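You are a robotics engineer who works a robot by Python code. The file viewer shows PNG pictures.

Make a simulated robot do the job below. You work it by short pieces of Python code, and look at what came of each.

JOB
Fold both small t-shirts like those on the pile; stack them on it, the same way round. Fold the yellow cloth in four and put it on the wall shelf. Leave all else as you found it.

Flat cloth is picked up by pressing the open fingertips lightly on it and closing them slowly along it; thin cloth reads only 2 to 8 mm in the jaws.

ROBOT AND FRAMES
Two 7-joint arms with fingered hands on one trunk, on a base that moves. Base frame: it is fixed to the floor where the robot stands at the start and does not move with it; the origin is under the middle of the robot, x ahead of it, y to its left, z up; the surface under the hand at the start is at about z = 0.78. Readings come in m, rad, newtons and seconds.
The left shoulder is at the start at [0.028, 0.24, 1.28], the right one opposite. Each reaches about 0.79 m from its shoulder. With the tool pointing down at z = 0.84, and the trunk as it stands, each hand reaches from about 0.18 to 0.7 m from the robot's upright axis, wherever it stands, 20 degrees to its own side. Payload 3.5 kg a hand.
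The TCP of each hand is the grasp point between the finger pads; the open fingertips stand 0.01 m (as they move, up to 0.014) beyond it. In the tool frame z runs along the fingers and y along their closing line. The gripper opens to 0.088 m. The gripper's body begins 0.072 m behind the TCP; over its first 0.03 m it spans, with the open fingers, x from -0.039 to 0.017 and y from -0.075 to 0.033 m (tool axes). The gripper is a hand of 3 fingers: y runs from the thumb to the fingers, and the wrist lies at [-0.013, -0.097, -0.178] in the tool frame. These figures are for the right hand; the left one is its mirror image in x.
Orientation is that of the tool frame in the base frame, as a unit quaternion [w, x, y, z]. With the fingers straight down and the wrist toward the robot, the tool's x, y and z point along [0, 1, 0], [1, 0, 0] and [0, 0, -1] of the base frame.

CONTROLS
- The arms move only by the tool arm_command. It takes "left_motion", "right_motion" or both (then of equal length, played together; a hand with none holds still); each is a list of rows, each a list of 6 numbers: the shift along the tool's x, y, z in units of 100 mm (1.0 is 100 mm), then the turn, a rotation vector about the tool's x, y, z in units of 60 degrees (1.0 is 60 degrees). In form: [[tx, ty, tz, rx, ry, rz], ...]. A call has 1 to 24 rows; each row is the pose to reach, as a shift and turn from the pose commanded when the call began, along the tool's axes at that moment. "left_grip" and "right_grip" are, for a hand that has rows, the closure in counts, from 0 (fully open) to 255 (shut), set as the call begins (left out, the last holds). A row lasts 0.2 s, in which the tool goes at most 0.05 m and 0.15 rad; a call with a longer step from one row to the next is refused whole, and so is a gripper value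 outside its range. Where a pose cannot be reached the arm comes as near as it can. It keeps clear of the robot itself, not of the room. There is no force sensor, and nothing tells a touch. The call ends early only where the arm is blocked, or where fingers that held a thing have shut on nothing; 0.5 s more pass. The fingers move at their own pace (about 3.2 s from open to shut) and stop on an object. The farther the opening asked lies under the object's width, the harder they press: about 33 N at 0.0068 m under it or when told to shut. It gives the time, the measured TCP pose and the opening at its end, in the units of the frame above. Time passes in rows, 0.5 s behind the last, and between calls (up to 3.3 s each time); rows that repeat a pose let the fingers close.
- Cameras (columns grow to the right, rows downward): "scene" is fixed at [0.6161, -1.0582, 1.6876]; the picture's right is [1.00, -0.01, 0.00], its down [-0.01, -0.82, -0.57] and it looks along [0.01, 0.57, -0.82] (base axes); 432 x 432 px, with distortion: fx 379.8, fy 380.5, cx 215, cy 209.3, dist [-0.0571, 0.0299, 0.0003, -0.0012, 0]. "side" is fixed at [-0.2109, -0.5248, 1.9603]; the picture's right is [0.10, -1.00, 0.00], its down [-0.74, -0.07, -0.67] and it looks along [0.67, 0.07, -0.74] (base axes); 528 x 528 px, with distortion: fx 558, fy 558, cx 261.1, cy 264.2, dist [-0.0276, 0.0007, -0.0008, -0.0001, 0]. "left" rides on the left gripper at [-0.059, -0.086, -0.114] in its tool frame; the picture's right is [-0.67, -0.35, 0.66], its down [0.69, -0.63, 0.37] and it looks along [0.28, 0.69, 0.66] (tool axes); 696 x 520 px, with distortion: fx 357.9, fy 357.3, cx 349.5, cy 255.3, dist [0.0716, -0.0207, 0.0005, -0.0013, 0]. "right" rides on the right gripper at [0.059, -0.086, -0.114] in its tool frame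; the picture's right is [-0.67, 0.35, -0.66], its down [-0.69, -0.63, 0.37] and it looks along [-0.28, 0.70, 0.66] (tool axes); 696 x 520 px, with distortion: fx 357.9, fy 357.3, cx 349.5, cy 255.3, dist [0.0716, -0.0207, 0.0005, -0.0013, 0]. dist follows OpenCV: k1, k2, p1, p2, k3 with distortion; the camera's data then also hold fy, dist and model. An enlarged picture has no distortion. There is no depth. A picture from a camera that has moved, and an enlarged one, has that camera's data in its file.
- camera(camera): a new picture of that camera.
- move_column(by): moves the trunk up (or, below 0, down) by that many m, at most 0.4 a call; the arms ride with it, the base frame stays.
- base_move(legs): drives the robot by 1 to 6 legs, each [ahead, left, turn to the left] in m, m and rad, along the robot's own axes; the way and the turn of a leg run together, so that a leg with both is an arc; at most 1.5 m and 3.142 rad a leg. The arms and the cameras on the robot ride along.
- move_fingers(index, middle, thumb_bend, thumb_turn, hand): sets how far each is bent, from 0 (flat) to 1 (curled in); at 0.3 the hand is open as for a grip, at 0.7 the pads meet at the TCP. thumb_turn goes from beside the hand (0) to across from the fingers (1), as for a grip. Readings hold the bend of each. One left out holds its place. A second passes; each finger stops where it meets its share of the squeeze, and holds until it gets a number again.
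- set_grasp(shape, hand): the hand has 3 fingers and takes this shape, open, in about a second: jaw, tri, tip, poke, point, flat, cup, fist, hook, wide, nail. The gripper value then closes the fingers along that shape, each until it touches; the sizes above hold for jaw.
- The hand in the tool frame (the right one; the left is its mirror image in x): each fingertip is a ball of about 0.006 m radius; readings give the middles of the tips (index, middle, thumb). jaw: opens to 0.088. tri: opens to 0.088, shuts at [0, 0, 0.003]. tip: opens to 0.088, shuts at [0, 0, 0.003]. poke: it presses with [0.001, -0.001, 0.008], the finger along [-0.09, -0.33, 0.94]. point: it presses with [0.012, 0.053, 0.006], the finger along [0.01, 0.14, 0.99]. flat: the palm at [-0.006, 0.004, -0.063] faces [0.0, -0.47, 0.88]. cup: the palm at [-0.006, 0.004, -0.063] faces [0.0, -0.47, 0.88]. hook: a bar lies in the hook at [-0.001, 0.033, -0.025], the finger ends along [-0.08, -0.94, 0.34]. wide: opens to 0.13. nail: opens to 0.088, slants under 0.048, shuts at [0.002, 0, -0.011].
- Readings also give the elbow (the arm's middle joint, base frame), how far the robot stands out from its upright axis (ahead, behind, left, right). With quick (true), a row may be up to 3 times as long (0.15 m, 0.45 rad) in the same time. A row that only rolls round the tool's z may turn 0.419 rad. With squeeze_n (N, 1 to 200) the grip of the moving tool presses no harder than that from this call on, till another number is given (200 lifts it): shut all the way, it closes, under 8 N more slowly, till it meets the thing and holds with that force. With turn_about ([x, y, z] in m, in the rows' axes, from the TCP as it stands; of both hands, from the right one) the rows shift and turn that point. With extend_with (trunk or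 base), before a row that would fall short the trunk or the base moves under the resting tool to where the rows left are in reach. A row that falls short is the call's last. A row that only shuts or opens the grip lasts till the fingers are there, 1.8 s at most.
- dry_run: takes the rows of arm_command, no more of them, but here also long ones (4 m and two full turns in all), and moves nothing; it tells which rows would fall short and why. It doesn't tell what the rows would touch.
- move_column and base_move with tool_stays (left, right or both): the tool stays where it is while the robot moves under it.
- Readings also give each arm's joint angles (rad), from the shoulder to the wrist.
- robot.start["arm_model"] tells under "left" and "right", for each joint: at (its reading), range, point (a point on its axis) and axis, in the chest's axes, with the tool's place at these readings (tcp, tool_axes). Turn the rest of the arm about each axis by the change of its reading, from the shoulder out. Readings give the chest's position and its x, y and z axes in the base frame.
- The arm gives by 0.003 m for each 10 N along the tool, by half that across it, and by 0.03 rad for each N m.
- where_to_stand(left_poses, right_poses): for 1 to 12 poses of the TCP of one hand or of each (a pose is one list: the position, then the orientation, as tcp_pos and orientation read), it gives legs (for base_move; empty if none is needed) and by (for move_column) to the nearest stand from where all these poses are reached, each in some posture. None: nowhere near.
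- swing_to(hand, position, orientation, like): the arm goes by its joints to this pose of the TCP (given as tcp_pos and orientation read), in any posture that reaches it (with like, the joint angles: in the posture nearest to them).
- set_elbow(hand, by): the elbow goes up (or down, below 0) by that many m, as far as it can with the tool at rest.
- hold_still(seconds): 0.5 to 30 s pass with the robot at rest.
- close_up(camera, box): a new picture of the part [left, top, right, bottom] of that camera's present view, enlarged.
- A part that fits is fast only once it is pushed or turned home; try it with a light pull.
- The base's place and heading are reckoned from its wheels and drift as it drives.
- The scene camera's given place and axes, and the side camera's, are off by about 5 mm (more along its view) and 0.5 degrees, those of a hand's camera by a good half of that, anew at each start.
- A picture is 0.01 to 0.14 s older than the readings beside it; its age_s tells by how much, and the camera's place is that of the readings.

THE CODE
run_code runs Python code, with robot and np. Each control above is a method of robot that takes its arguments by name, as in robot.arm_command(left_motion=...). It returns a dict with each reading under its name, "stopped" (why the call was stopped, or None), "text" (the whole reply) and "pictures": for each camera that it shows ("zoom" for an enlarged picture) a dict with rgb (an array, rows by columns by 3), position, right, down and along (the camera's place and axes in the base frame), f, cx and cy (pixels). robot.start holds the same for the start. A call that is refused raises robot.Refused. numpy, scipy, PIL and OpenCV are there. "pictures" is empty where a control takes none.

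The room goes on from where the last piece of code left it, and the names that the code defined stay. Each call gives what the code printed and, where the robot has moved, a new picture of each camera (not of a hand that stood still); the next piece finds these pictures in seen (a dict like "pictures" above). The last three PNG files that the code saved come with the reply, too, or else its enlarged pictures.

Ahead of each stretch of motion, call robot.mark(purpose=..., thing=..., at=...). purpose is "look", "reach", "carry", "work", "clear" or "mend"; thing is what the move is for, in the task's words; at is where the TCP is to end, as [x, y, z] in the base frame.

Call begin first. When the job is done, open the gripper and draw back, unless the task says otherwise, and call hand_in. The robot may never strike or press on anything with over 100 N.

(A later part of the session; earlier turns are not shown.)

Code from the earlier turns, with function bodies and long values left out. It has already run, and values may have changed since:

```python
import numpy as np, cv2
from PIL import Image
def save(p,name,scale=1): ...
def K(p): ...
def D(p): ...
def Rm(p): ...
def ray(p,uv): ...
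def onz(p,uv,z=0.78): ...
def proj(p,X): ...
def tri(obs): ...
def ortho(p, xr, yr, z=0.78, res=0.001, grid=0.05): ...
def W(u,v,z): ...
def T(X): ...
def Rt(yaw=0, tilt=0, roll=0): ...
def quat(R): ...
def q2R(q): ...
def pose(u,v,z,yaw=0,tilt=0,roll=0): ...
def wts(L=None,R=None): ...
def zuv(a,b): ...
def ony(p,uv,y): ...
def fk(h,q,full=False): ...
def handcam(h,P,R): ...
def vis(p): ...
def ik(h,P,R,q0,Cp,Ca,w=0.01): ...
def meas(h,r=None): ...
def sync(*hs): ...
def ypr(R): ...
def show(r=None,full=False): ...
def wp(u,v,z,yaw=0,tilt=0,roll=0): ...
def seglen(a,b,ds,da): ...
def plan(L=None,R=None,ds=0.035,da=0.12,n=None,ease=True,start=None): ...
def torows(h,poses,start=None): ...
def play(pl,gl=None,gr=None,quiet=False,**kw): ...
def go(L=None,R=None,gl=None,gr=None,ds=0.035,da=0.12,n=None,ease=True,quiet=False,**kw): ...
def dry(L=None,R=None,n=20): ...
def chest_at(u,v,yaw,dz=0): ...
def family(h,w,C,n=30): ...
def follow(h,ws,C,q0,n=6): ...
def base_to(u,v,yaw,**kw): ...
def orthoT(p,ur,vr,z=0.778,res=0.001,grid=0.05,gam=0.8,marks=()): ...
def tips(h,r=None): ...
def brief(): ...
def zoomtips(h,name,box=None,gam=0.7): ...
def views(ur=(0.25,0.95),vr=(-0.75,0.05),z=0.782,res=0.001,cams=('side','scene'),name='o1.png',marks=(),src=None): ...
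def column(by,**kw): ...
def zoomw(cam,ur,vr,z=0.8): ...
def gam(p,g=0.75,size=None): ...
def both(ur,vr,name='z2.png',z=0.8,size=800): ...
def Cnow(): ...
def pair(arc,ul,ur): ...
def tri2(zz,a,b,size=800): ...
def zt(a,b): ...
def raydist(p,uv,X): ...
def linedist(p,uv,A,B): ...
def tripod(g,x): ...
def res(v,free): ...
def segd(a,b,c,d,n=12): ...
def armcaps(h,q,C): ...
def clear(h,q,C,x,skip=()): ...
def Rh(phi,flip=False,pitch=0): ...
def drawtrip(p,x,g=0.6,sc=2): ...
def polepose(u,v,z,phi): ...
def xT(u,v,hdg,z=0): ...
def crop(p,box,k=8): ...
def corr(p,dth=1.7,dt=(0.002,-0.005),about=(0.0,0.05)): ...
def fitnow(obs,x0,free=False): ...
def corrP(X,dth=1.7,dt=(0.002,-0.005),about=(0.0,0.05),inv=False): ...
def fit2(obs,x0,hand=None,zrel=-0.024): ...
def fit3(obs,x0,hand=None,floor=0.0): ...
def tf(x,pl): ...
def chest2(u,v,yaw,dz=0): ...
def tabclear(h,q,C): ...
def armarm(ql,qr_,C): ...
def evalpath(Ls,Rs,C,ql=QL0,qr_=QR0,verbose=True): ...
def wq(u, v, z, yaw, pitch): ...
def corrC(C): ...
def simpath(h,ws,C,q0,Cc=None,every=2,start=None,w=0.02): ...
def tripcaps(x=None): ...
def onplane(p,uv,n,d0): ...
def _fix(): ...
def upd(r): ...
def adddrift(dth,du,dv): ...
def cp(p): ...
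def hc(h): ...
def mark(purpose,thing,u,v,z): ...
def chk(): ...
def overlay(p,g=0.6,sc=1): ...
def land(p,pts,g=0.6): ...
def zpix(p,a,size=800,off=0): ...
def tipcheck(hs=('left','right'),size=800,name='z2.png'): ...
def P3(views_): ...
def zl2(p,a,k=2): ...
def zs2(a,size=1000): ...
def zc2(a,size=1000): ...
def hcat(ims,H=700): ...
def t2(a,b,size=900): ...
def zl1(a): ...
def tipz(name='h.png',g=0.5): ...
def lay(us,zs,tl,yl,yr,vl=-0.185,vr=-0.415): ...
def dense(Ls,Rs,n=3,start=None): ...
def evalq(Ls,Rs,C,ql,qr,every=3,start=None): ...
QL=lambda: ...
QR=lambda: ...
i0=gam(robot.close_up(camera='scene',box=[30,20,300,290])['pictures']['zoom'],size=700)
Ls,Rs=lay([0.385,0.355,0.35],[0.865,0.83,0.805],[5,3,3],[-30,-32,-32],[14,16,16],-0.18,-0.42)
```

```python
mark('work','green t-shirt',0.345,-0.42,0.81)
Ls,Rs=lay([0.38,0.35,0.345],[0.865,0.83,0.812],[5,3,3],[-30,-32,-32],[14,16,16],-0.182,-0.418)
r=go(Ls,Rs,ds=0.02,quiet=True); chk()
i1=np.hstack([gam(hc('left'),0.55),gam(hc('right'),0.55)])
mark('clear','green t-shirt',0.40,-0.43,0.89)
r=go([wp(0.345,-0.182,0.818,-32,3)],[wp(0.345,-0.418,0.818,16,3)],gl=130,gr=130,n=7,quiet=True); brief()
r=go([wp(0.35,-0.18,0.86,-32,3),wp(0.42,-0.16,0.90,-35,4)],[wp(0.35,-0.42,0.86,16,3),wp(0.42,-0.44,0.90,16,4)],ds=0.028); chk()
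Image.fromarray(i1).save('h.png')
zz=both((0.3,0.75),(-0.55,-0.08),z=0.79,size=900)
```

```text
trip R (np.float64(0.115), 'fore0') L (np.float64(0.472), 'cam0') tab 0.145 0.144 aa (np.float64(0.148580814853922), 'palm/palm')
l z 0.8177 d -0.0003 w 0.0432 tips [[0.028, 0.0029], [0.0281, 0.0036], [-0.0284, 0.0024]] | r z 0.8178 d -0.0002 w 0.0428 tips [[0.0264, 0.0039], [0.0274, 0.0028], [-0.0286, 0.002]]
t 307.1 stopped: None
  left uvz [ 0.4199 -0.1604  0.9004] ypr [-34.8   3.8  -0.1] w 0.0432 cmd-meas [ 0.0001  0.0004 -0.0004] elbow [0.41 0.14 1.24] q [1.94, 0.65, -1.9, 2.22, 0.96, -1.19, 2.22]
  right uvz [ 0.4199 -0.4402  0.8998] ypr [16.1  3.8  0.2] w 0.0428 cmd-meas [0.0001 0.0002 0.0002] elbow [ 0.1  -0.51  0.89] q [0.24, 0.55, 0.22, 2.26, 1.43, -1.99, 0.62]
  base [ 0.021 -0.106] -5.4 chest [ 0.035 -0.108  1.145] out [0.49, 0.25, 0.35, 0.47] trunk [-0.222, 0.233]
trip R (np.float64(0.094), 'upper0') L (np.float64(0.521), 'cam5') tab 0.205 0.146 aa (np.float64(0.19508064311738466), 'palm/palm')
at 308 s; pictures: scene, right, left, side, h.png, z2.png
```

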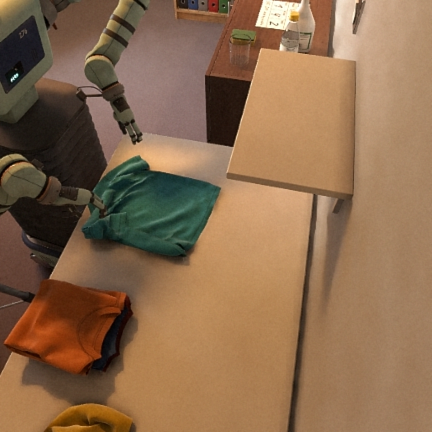

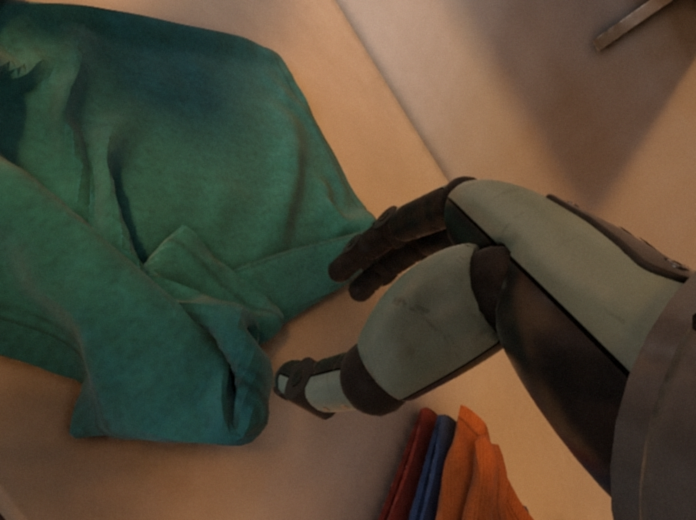

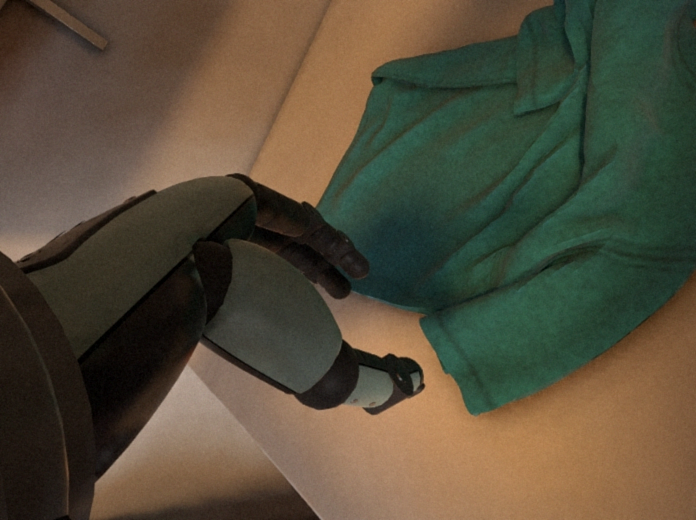

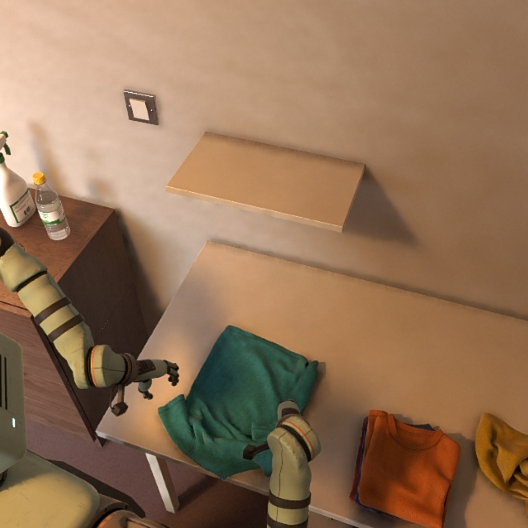

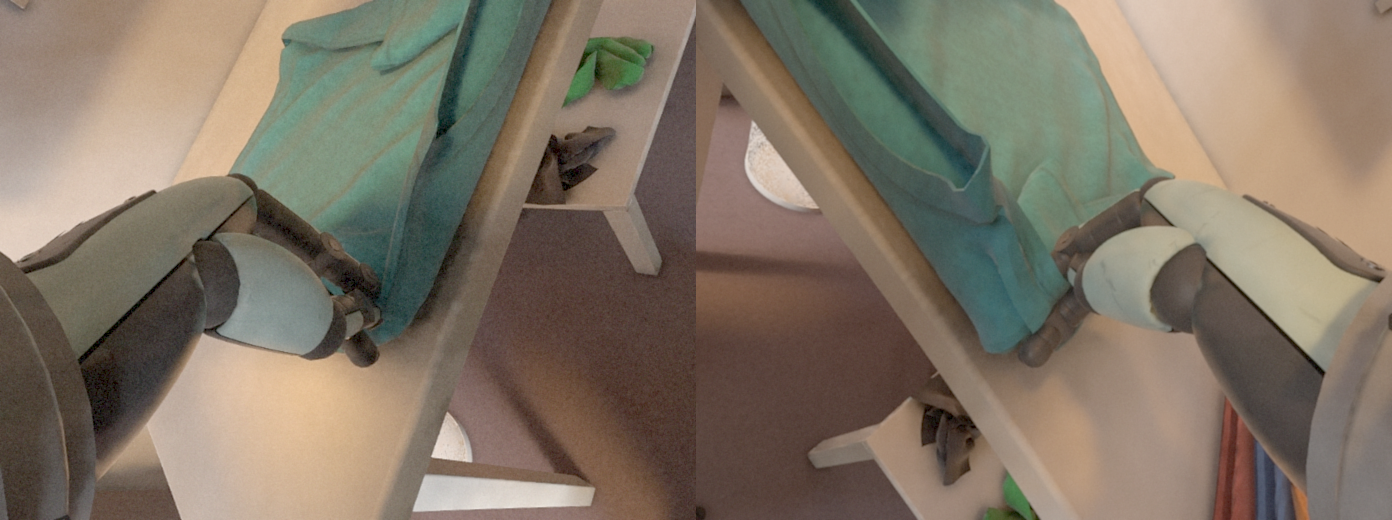

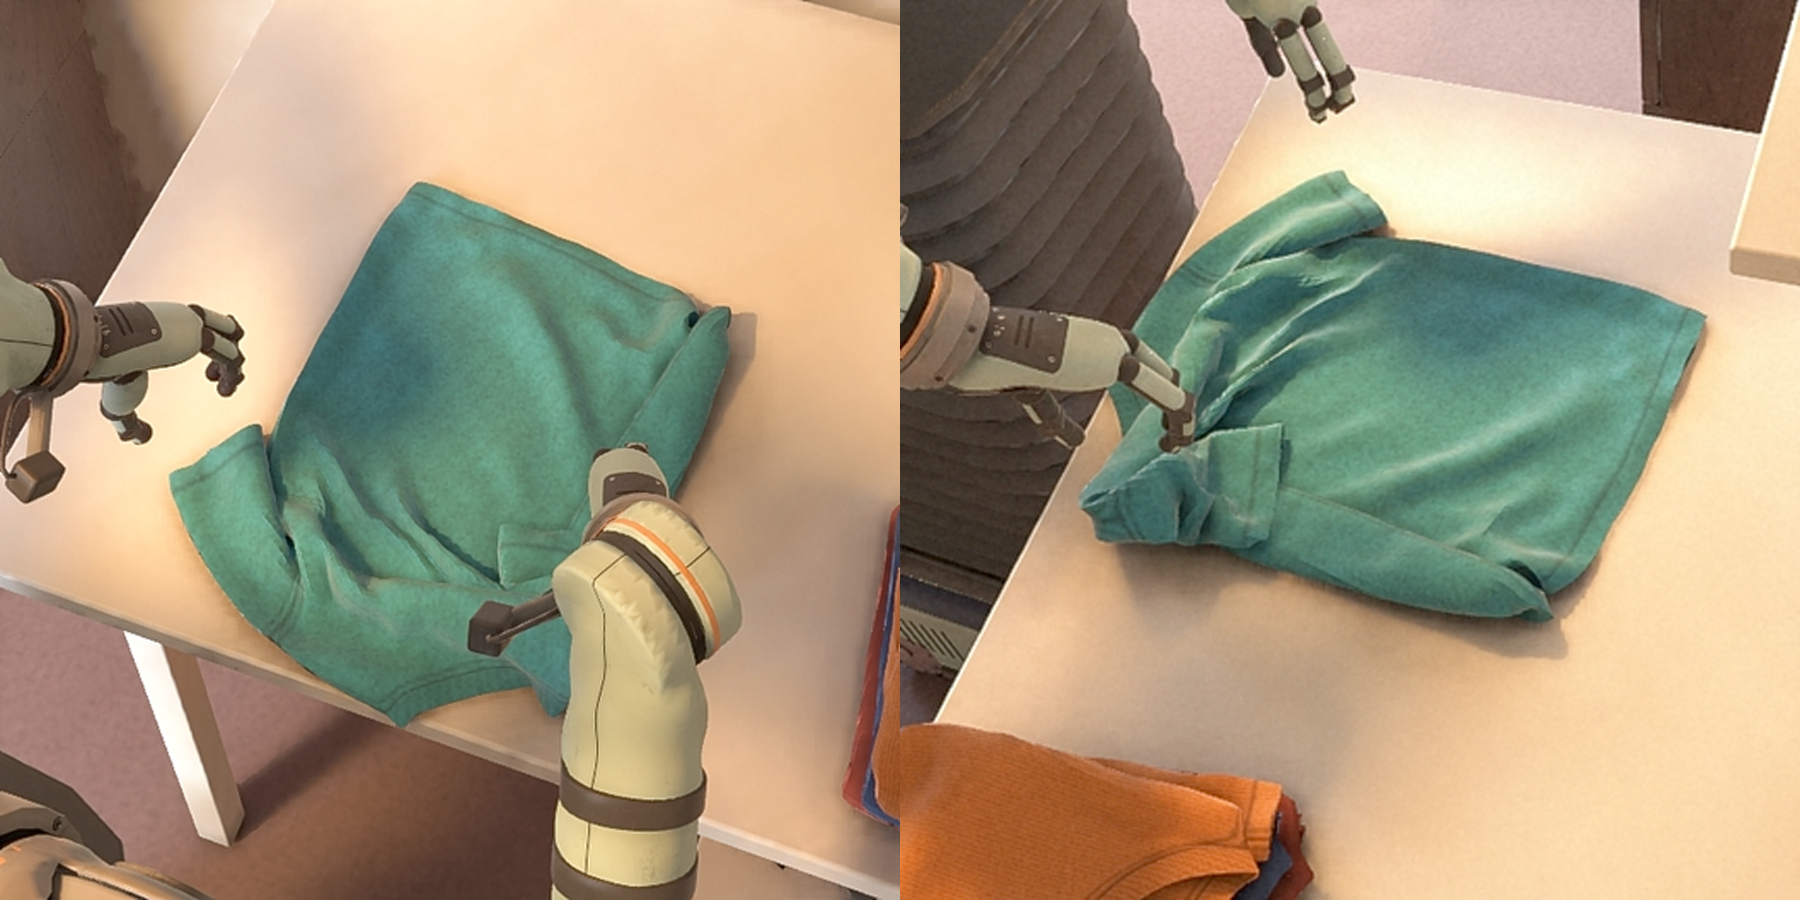

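```python
zz=both((0.60,0.70),(-0.48,-0.38),z=0.79,size=800)
zl=cp(robot.close_up(camera='left',box=[340,30,480,135])['pictures']['zoom'])
Image.fromarray(gam(zl,0.55)).save('h.png')
_=views((0.28,0.85),(-0.6,-0.0),z=0.78,res=0.0008)
```

```text
at 308 s; pictures: z2.png, h.png, o1.png
```

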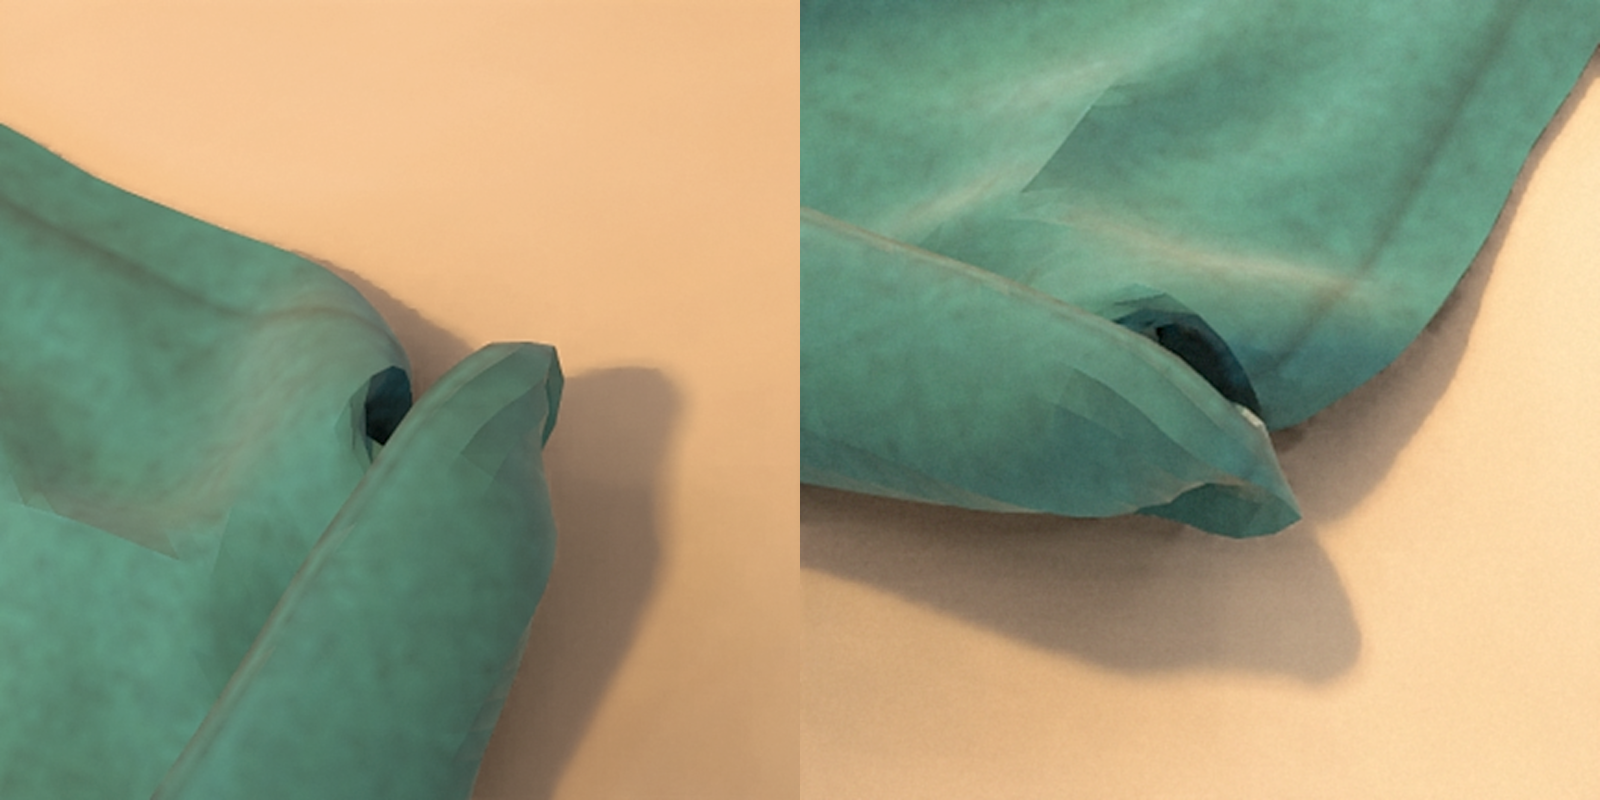

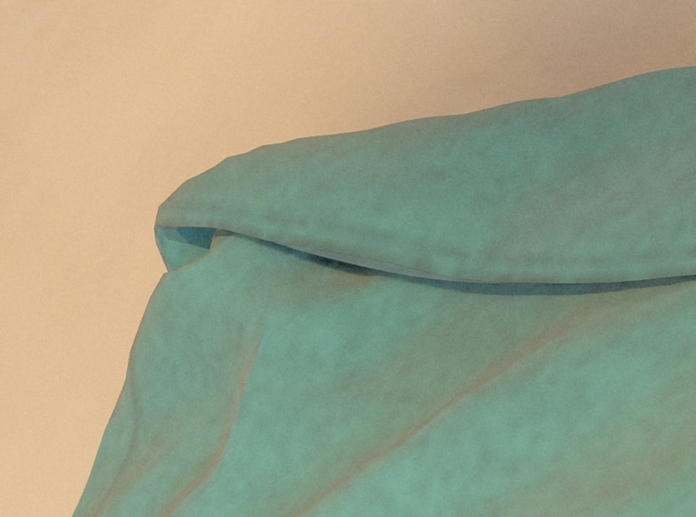

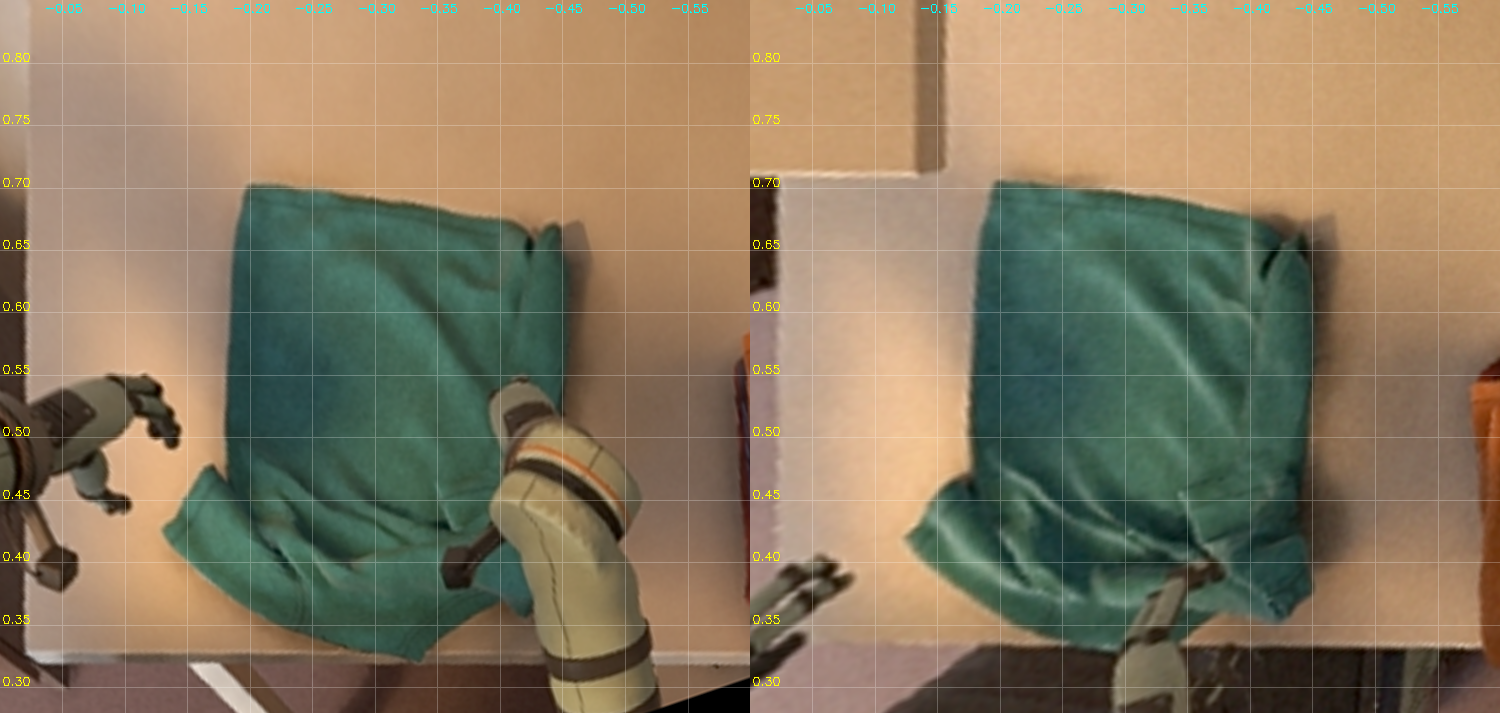

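```python
print('tip',t2((555,347),(1299,518),800),'seam1',t2((490,345),(1255,412),800),'crease',t2((440,440),(1072,372),800),'bulge',t2((178,558),(1025,190),800),'hole',t2((372,378),(1160,325),800))
oL=(-10,2,0); oR=(-65,2,0)
Ls=[wp(0.56,-0.19,0.88,-20,3),wp(0.69,-0.222,0.85,*oL),wp(0.69,-0.222,0.79,*oL),wp(0.72,-0.20,0.86,-10,10),wp(0.785,-0.18,0.86,-10,18),wp(0.785,-0.18,0.80,-10,18)]
Rs=[wp(0.52,-0.44,0.89,-20,3),wp(0.615,-0.435,0.86,*oR),wp(0.615,-0.435,0.80,*oR),wp(0.66,-0.45,0.87,-55,8),wp(0.725,-0.465,0.86,-45,12),wp(0.725,-0.465,0.80,-45,12)]
for st in [(0.021,-0.106,-5.4),(0.08,-0.12,-5)]:
    print(st); _=evalq(Ls,Rs,chest2(*st),QL(),QR())
```

```text
tip ([0.667, -0.446, 0.795], 0.0013) seam1 ([0.658, -0.437, 0.806], 0.0024) crease ([0.632, -0.438, 0.815], 0.0006) bulge ([0.611, -0.402, 0.798], 0.0017) hole ([0.642, -0.425, 0.811], 0.0007)
(0.021, -0.106, -5.4)
 L [ 0.51 -0.18  0.89] e0.000 [ 1.9  0.6 -1.9  1.9  1.1 -1.1  2.1] el [0.41 0.12 1.22] tab 0.19 | R [ 0.48 -0.44  0.89] e0.000 [ 0.4  0.4  0.1  2.1  1.  -2.   0.9] el [ 0.15 -0.48  0.88] trip 0.15 tab 0.13 | aa 0.130 cam/cam
 L [ 0.59 -0.2   0.87] e0.000 [ 1.9  0.4 -1.9  1.5  1.2 -1.   1.9] el [0.42 0.08 1.2 ] tab 0.18 | R [ 0.54 -0.44  0.88] e0.000 [ 0.6  0.3  0.   1.9  0.7 -2.1  1.2] el [ 0.21 -0.44  0.89] trip 0.15 tab 0.10 | aa 0.070 cam/cam
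 L [ 0.65 -0.21  0.86] e0.000 [ 1.8  0.3 -1.9  1.   1.4 -0.9  1.6] el [0.41 0.04 1.15] tab 0.16 | R [ 0.59 -0.44  0.87] e0.000 [ 0.8  0.2 -0.   1.6  0.4 -2.1  1.6] el [ 0.26 -0.4   0.91] trip 0.15 tab 0.09 | aa 0.035 cam/cam
 L [ 0.69 -0.22  0.81] e0.004 [ 1.5 -0.1 -1.7  0.2  1.5 -0.8  1. ] el [ 0.36 -0.04  1.06] tab 0.11 | R [ 0.62 -0.44  0.82] e0.000 [ 0.9  0.2 -0.1  1.2  0.3 -2.   1.8] el [ 0.28 -0.38  0.93] trip 0.16 tab 0.10 | aa 0.030 cam/cam
 L [ 0.73 -0.2   0.86] e0.005 [ 1.6 -0.1 -1.6  0.   1.5 -0.7  0.9] el [ 0.36 -0.04  1.08] tab 0.13 | R [ 0.67 -0.45  0.87] e0.000 [ 1.   0.3 -0.2  1.1  0.3 -1.8  1.6] el [ 0.31 -0.41  0.98] trip 0.16 tab 0.14 | aa 0.055 cam/cam
 L [ 0.79 -0.18  0.8 ] e0.034 [ 1.4 -0.  -1.6  0.2  0.9 -0.4  1.3] el [ 0.37 -0.    1.04] tab 0.08 | R [ 0.72 -0.46  0.8 ] e0.000 [ 1.2  0.3 -0.4  0.4  0.1 -1.1  1.5] el [ 0.35 -0.38  1.03] trip 0.16 tab 0.09 | aa 0.108 cam/fore
(0.08, -0.12, -5)
 L [ 0.51 -0.18  0.89] e0.000 [ 1.9  0.6 -1.9  2.1  1.1 -1.2  2.3] el [0.47 0.11 1.23] tab 0.19 | R [ 0.48 -0.44  0.89] e0.000 [ 0.3  0.4  0.1  2.3  1.1 -2.1  1. ] el [ 0.17 -0.49  0.87] trip 0.15 tab 0.12 | aa 0.130 cam/cam
 L [ 0.59 -0.2   0.87] e0.000 [ 1.9  0.5 -1.9  1.7  1.2 -1.1  2.1] el [0.47 0.09 1.21] tab 0.18 | R [ 0.54 -0.44  0.88] e0.000 [ 0.4  0.3 -0.   2.1  0.8 -2.3  1.4] el [ 0.23 -0.45  0.87] trip 0.18 tab 0.08 | aa 0.070 cam/cam
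 L [ 0.65 -0.21  0.86] e0.000 [ 1.8  0.4 -1.9  1.4  1.3 -1.   1.9] el [0.47 0.06 1.18] tab 0.16 | R [ 0.59 -0.44  0.87] e0.000 [ 0.6  0.2 -0.   1.8  0.5 -2.3  1.7] el [ 0.28 -0.41  0.88] trip 0.18 tab 0.06 | aa 0.035 cam/cam
 L [ 0.69 -0.22  0.81] e0.000 [ 1.7  0.2 -1.9  1.   1.3 -0.9  1.7] el [0.46 0.02 1.12] tab 0.11 | R [ 0.62 -0.44  0.82] e0.000 [ 0.7  0.1 -0.1  1.5  0.3 -2.2  1.9] el [ 0.29 -0.39  0.89] trip 0.18 tab 0.06 | aa 0.026 cam/cam
 L [ 0.73 -0.2   0.86] e0.000 [ 1.7  0.3 -1.9  1.1  1.1 -0.9  1.9] el [0.47 0.05 1.15] tab 0.14 | R [ 0.67 -0.45  0.87] e0.000 [ 0.8  0.3 -0.2  1.5  0.4 -2.   1.7] el [ 0.33 -0.43  0.93] trip 0.18 tab 0.09 | aa 0.059 cam/cam
 L [ 0.79 -0.18  0.8 ] e0.000 [ 1.6  0.2 -2.   0.7  0.9 -0.6  1.8] el [0.46 0.03 1.08] tab 0.08 | R [ 0.72 -0.46  0.8 ] e0.000 [ 0.9  0.4 -0.4  1.1  0.3 -1.5  1.6] el [ 0.34 -0.45  0.95] trip 0.18 tab 0.09 | aa 0.083 cam/cam
at 308 s; pictures: none, as the robot has not moved
```

```python
mark('reach','green t-shirt',0.615,-0.435,0.86)
r=base_to(0.082,-0.12,-5)
oL=(-25,2,0); oR=(-62,2,0)
r=go([wp(0.59,-0.2,0.885,-30,3),wp(0.69,-0.226,0.845,*oL)],[wp(0.55,-0.445,0.885,-25,3),wp(0.615,-0.437,0.855,*oR)],gl=135,gr=120,da=0.135); chk()
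zz=tipcheck()
PL,PR=hc('left'),hc('right'); print(tips('left').round(3),tips('right').round(3))
```

```text
t 309.2 stopped: None
  left uvz [ 0.4837 -0.1721  0.8998] ypr [-34.4   4.    0.1] w 0.0432 cmd-meas [0. 0. 0.] elbow [0.47 0.12 1.24] q [1.94, 0.65, -1.9, 2.22, 0.96, -1.2, 2.23]
  right uvz [ 0.4851 -0.4522  0.8997] ypr [16.5  3.9  0.3] w 0.0428 cmd-meas [0. 0. 0.] elbow [ 0.16 -0.53  0.89] q [0.24, 0.55, 0.23, 2.26, 1.43, -1.99, 0.62]
  base [ 0.077 -0.118] -5.1 chest [ 0.099 -0.123  1.145] out [0.49, 0.26, 0.35, 0.47] trunk [-0.222, 0.232]
t 312.0 stopped: None
  left uvz [ 0.6898 -0.226   0.8452] ypr [-25.3   1.8  -0.1] w 0.0418 cmd-meas [ 0.0002  0.     -0.0002] elbow [0.47 0.05 1.17] q [1.79, 0.33, -1.94, 1.17, 1.34, -0.71, 1.47]
  right uvz [ 0.6138 -0.436   0.856 ] ypr [-61.9   2.3  -0.3] w 0.0461 cmd-meas [ 0.0012 -0.001  -0.001 ] elbow [ 0.3  -0.39  0.9 ] q [0.69, 0.13, -0.04, 1.66, 0.39, -2.35, 1.85]
  base [ 0.077 -0.118] -5.1 chest [ 0.098 -0.122  1.145] out [0.67, 0.26, 0.3, 0.32] trunk [-0.222, 0.232]
trip R (np.float64(0.184), 'upper5') L (np.float64(0.606), 'upper5') tab 0.137 0.060 aa (np.float64(0.046010628651709205), 'cam/cam')
[[ 0.712 -0.242  0.843]
 [ 0.719 -0.23   0.843]
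 [ 0.665 -0.214  0.842]] [[ 0.632 -0.46   0.853]
 [ 0.619 -0.466  0.854]
 [ 0.6   -0.41   0.853]]
at 312 s; pictures: scene, right, left, side, z2.png
```

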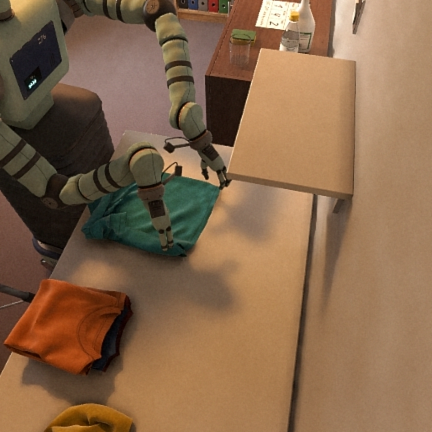

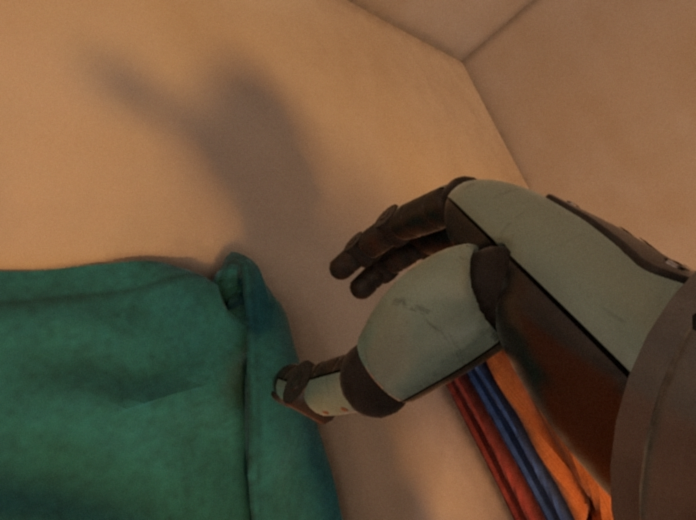

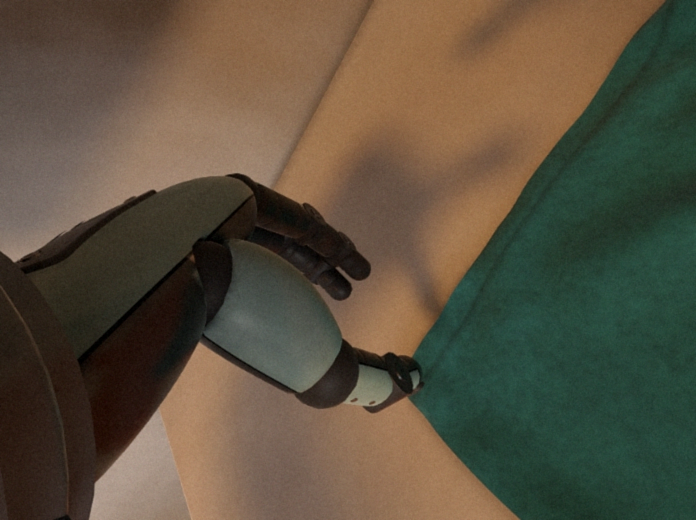

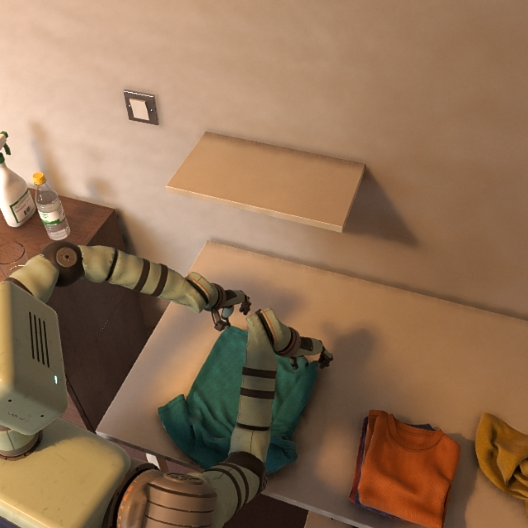

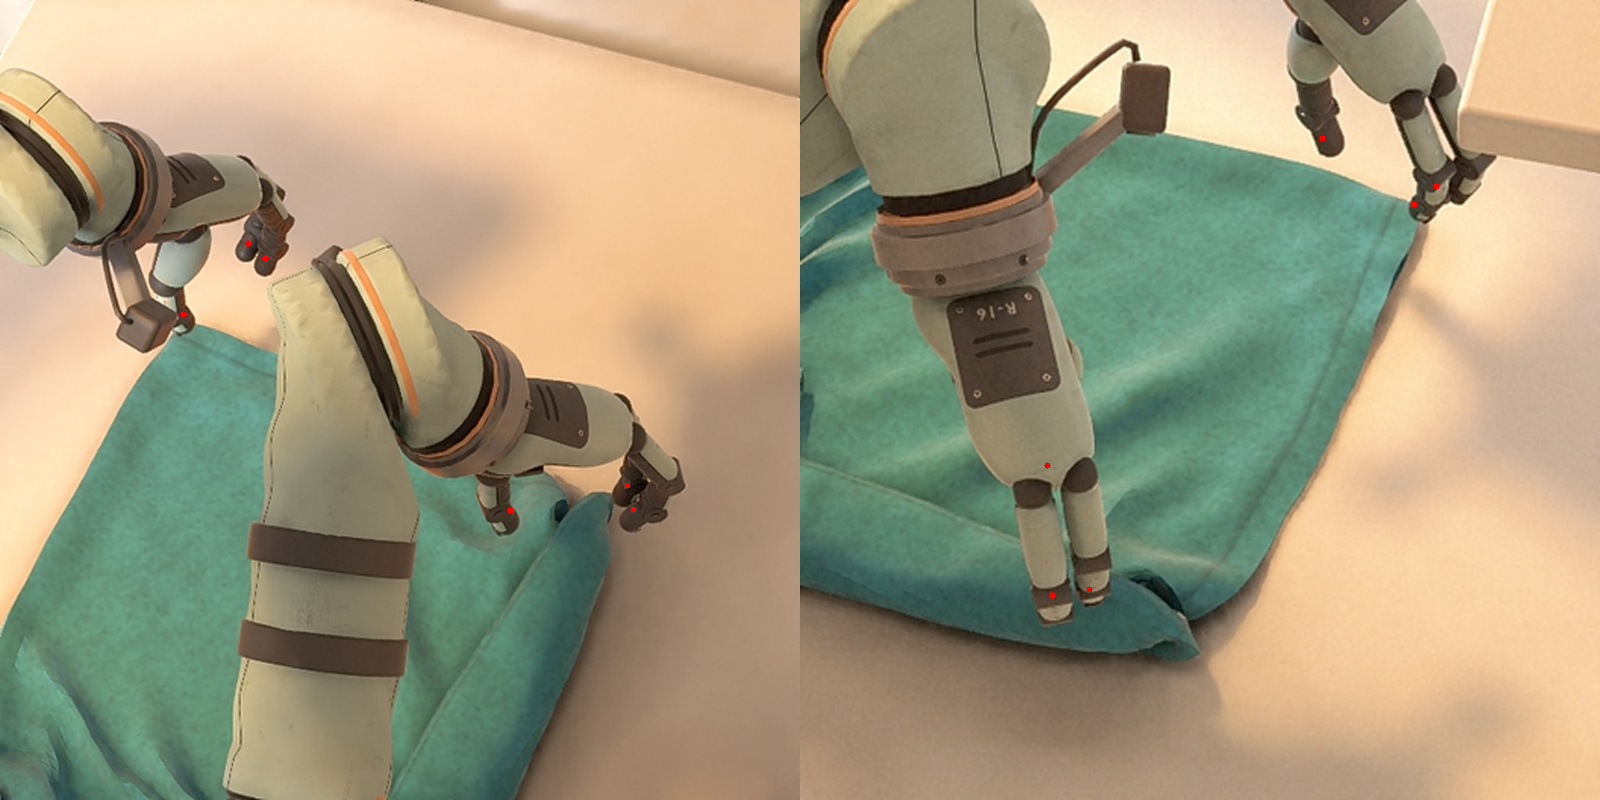

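```python
mark('reach','green t-shirt',0.618,-0.437,0.806)
r=go([wp(0.690,-0.224,0.815,*oL),wp(0.690,-0.224,0.7895,*oL)],[wp(0.618,-0.437,0.83,*oR),wp(0.618,-0.437,0.806,*oR)],ds=0.02,quiet=True); brief()
def tipim(g=0.5): return np.hstack([zoomtips('left',None,box=[270,220,510,420],gam=g),zoomtips('right',None,box=[186,220,426,420],gam=g)])
i1=tipim()
r=go([wp(0.684,-0.221,0.7895,*oL)],[wp(0.618,-0.437,0.805,*oR)],gl=255,gr=255,n=8,quiet=True,squeeze_n=12); brief()
Image.fromarray(np.vstack([i1,tipim()])).save('h.png')
```

```text
l z 0.7914 d 0.0019 w 0.0418 tips [[0.0268, 0.0032], [0.0281, 0.0034], [-0.0271, 0.0023]] | r z 0.8063 d 0.0003 w 0.0461 tips [[0.0293, 0.0037], [0.0286, 0.0033], [-0.03, 0.0018]]
l z 0.7918 d 0.0023 w 0.0000 tips [[0.0005, 0.0034], [0.0002, 0.0043], [-0.0115, 0.0023]] | r z 0.8056 d 0.0006 w 0.0000 tips [[0.002, 0.0032], [-0.0015, 0.0041], [-0.01, 0.0036]]
at 317 s; pictures: scene, right, left, side, h.png
```

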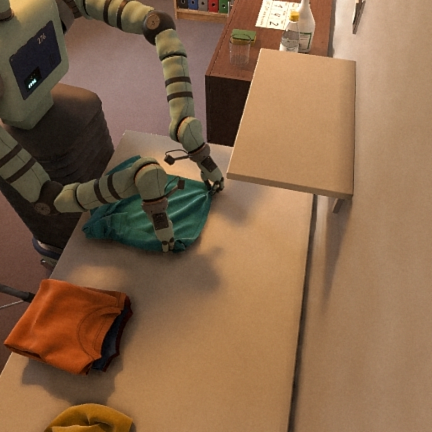

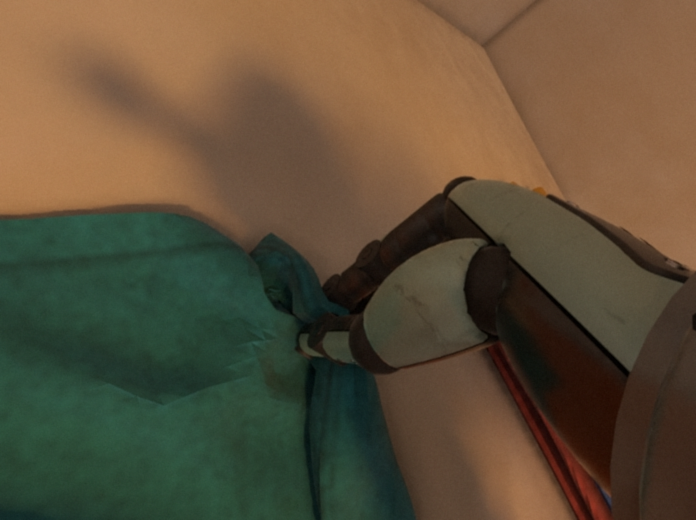

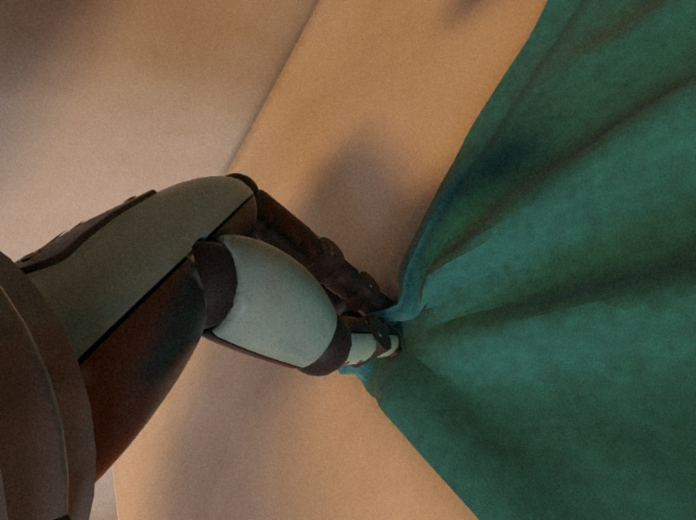

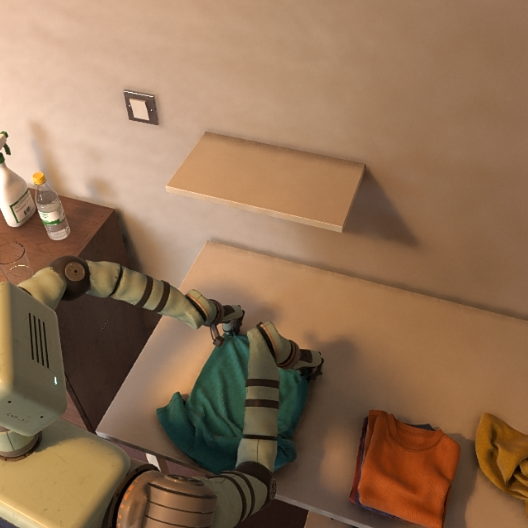

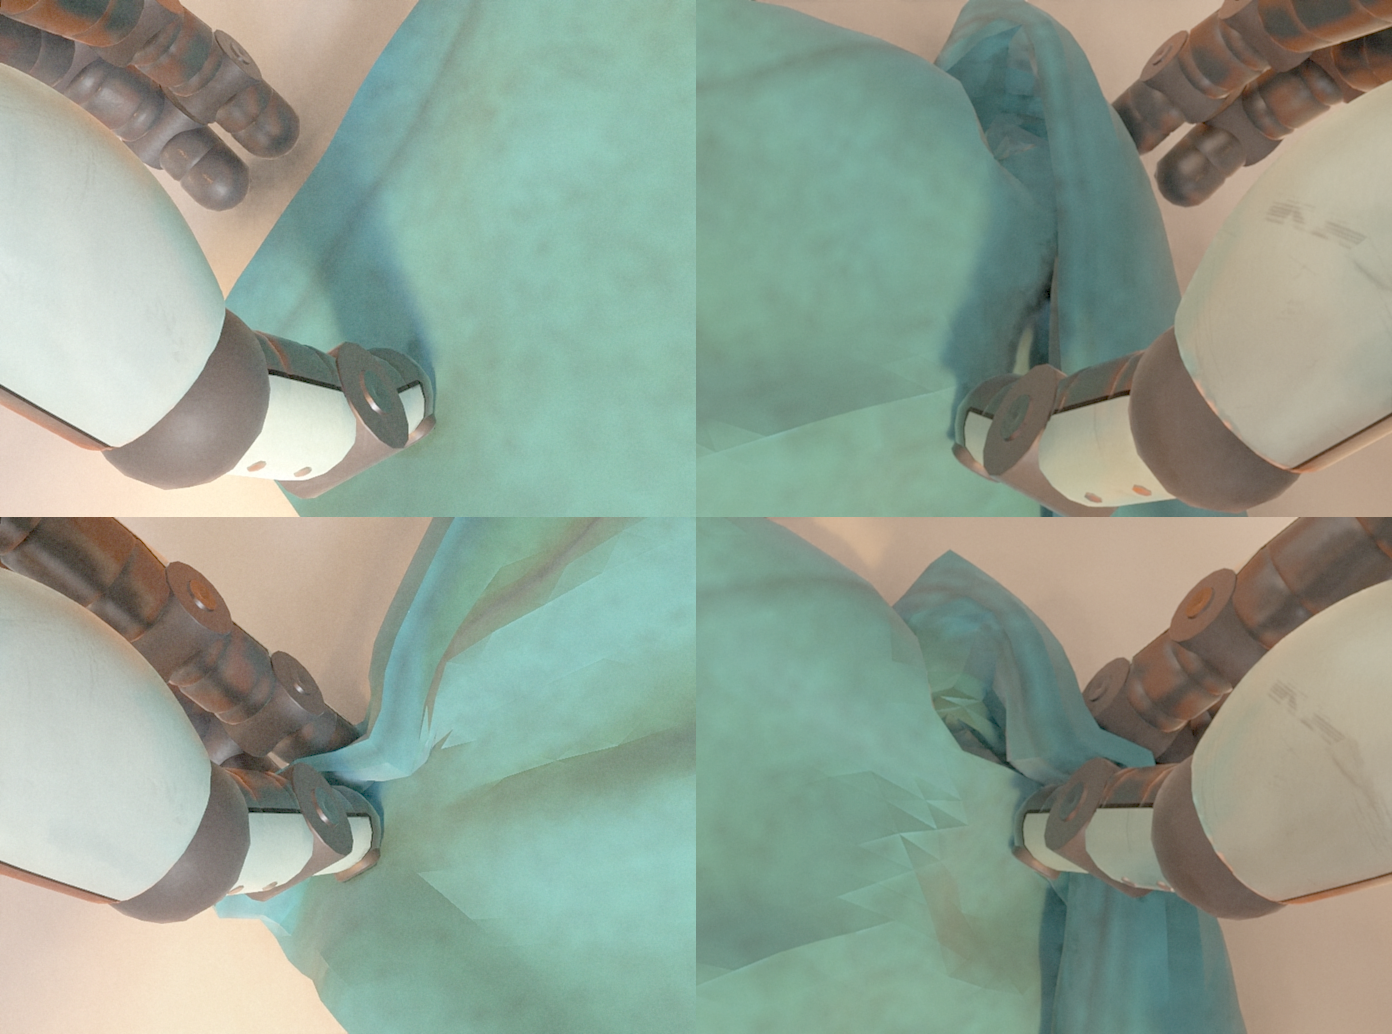

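```python
Ls=[wp(0.695,-0.215,0.83,-22,4),wp(0.73,-0.195,0.87,-18,10),wp(0.765,-0.185,0.875,-15,15)]
Rs=[wp(0.63,-0.445,0.845,-60,4),wp(0.665,-0.455,0.875,-55,8),wp(0.70,-0.46,0.88,-50,12)]
mark('work','green t-shirt',0.70,-0.46,0.88)
r=go(Ls,Rs,ds=0.02); chk(); brief()
zz=both((0.33,0.8),(-0.55,-0.08),z=0.80,size=900)
```

```text
t 319.3 stopped: None
  left uvz [ 0.7644 -0.1849  0.8755] ypr [-14.9  14.9  -0.2] w 0.0 cmd-meas [ 0.0006 -0.0001 -0.0005] elbow [0.48 0.07 1.16] q [1.76, 0.4, -1.93, 1.11, 0.99, -0.74, 1.81]
  right uvz [ 0.6998 -0.4599  0.8812] ypr [-50.2  11.9   0.1] w 0.0 cmd-meas [ 0.0002 -0.0001 -0.0012] elbow [ 0.34 -0.45  0.95] q [0.86, 0.37, -0.26, 1.4, 0.41, -1.96, 1.7]
  base [ 0.077 -0.118] -5.1 chest [ 0.099 -0.122  1.145] out [0.72, 0.26, 0.3, 0.38] trunk [-0.222, 0.232]
trip R (np.float64(0.186), 'upper5') L (np.float64(0.606), 'upper5') tab 0.110 0.107 aa (np.float64(0.08239804442473633), 'cam/cam')
l z 0.8755 d 0.0005 w 0.0000 tips [[0.0005, 0.0034], [0.0002, 0.0043], [-0.0115, 0.0023]] | r z 0.8812 d 0.0012 w 0.0000 tips [[0.0008, 0.0028], [-0.0015, 0.0041], [-0.0098, 0.0043]]
at 320 s; pictures: scene, right, left, side, z2.png
```

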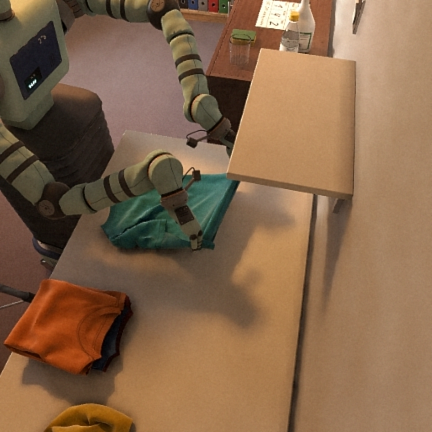

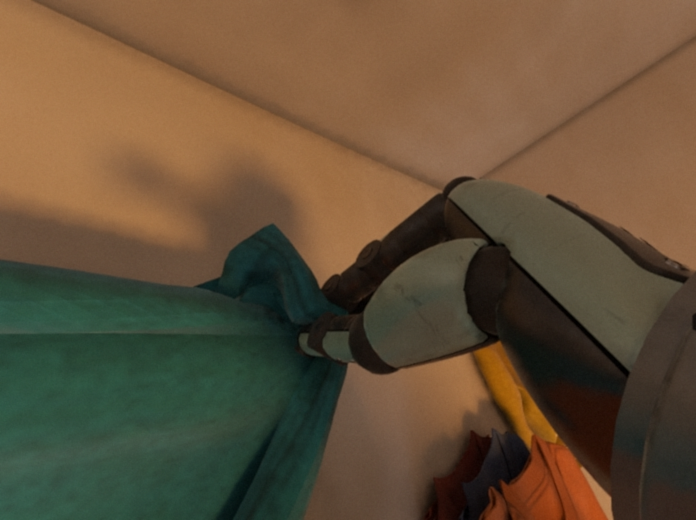

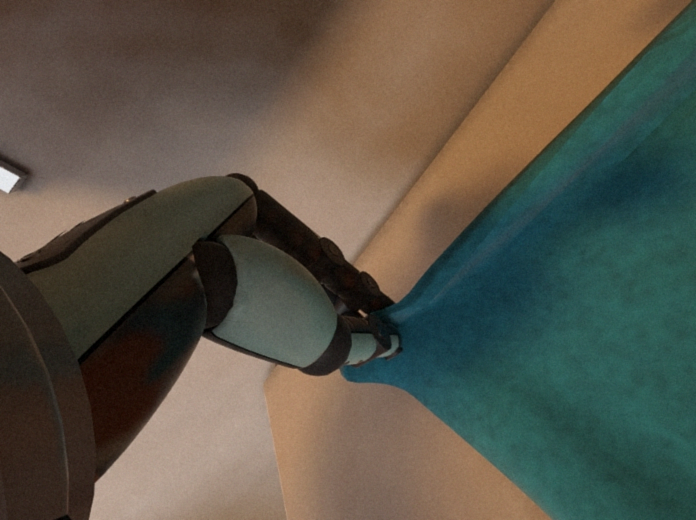

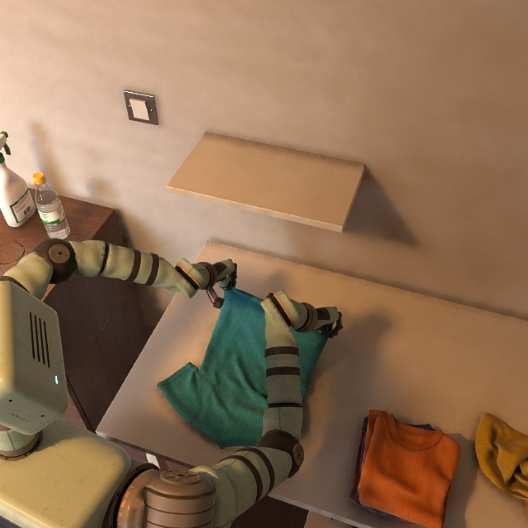

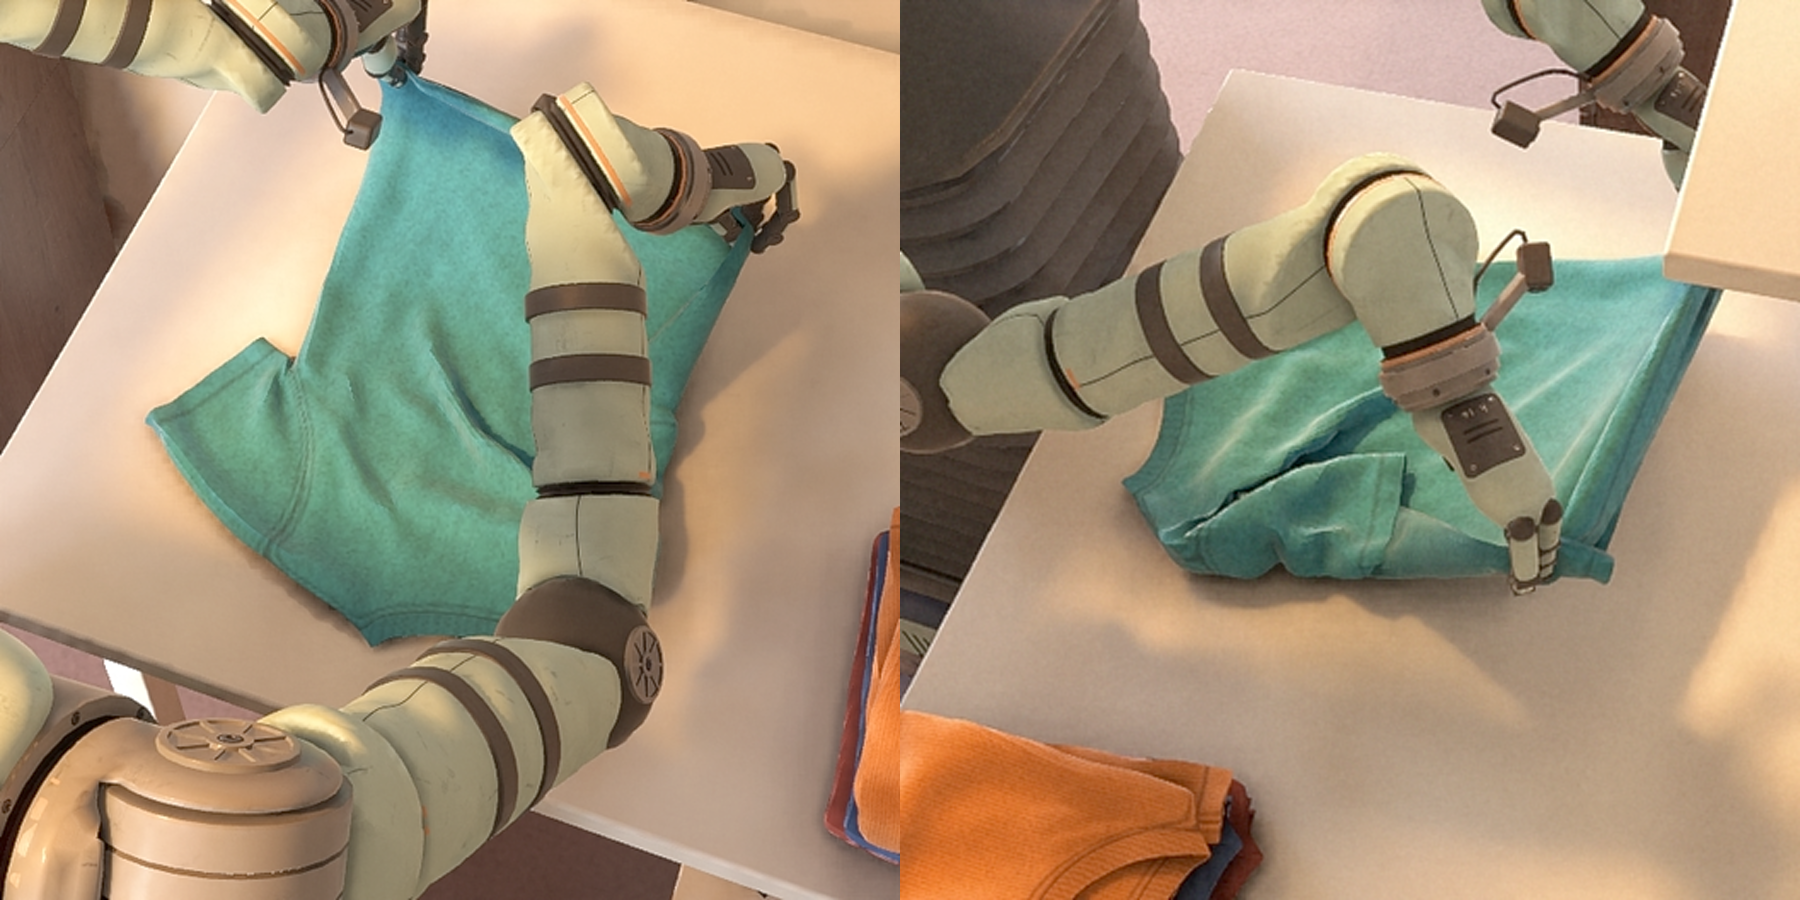

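```python
z5=robot.close_up(camera='scene',box=[175,190,245,260])['pictures']['zoom']
zr=cp(robot.close_up(camera='right',box=[170,205,370,355])['pictures']['zoom'])
Image.fromarray(np.hstack([gam(z5,0.6,700),cv2.resize(gam(zr,0.5),(942,700))])).save('h.png')
_=views((0.28,0.85),(-0.6,-0.0),z=0.78,res=0.0008)
```

```text
at 320 s; pictures: h.png, o1.png
```

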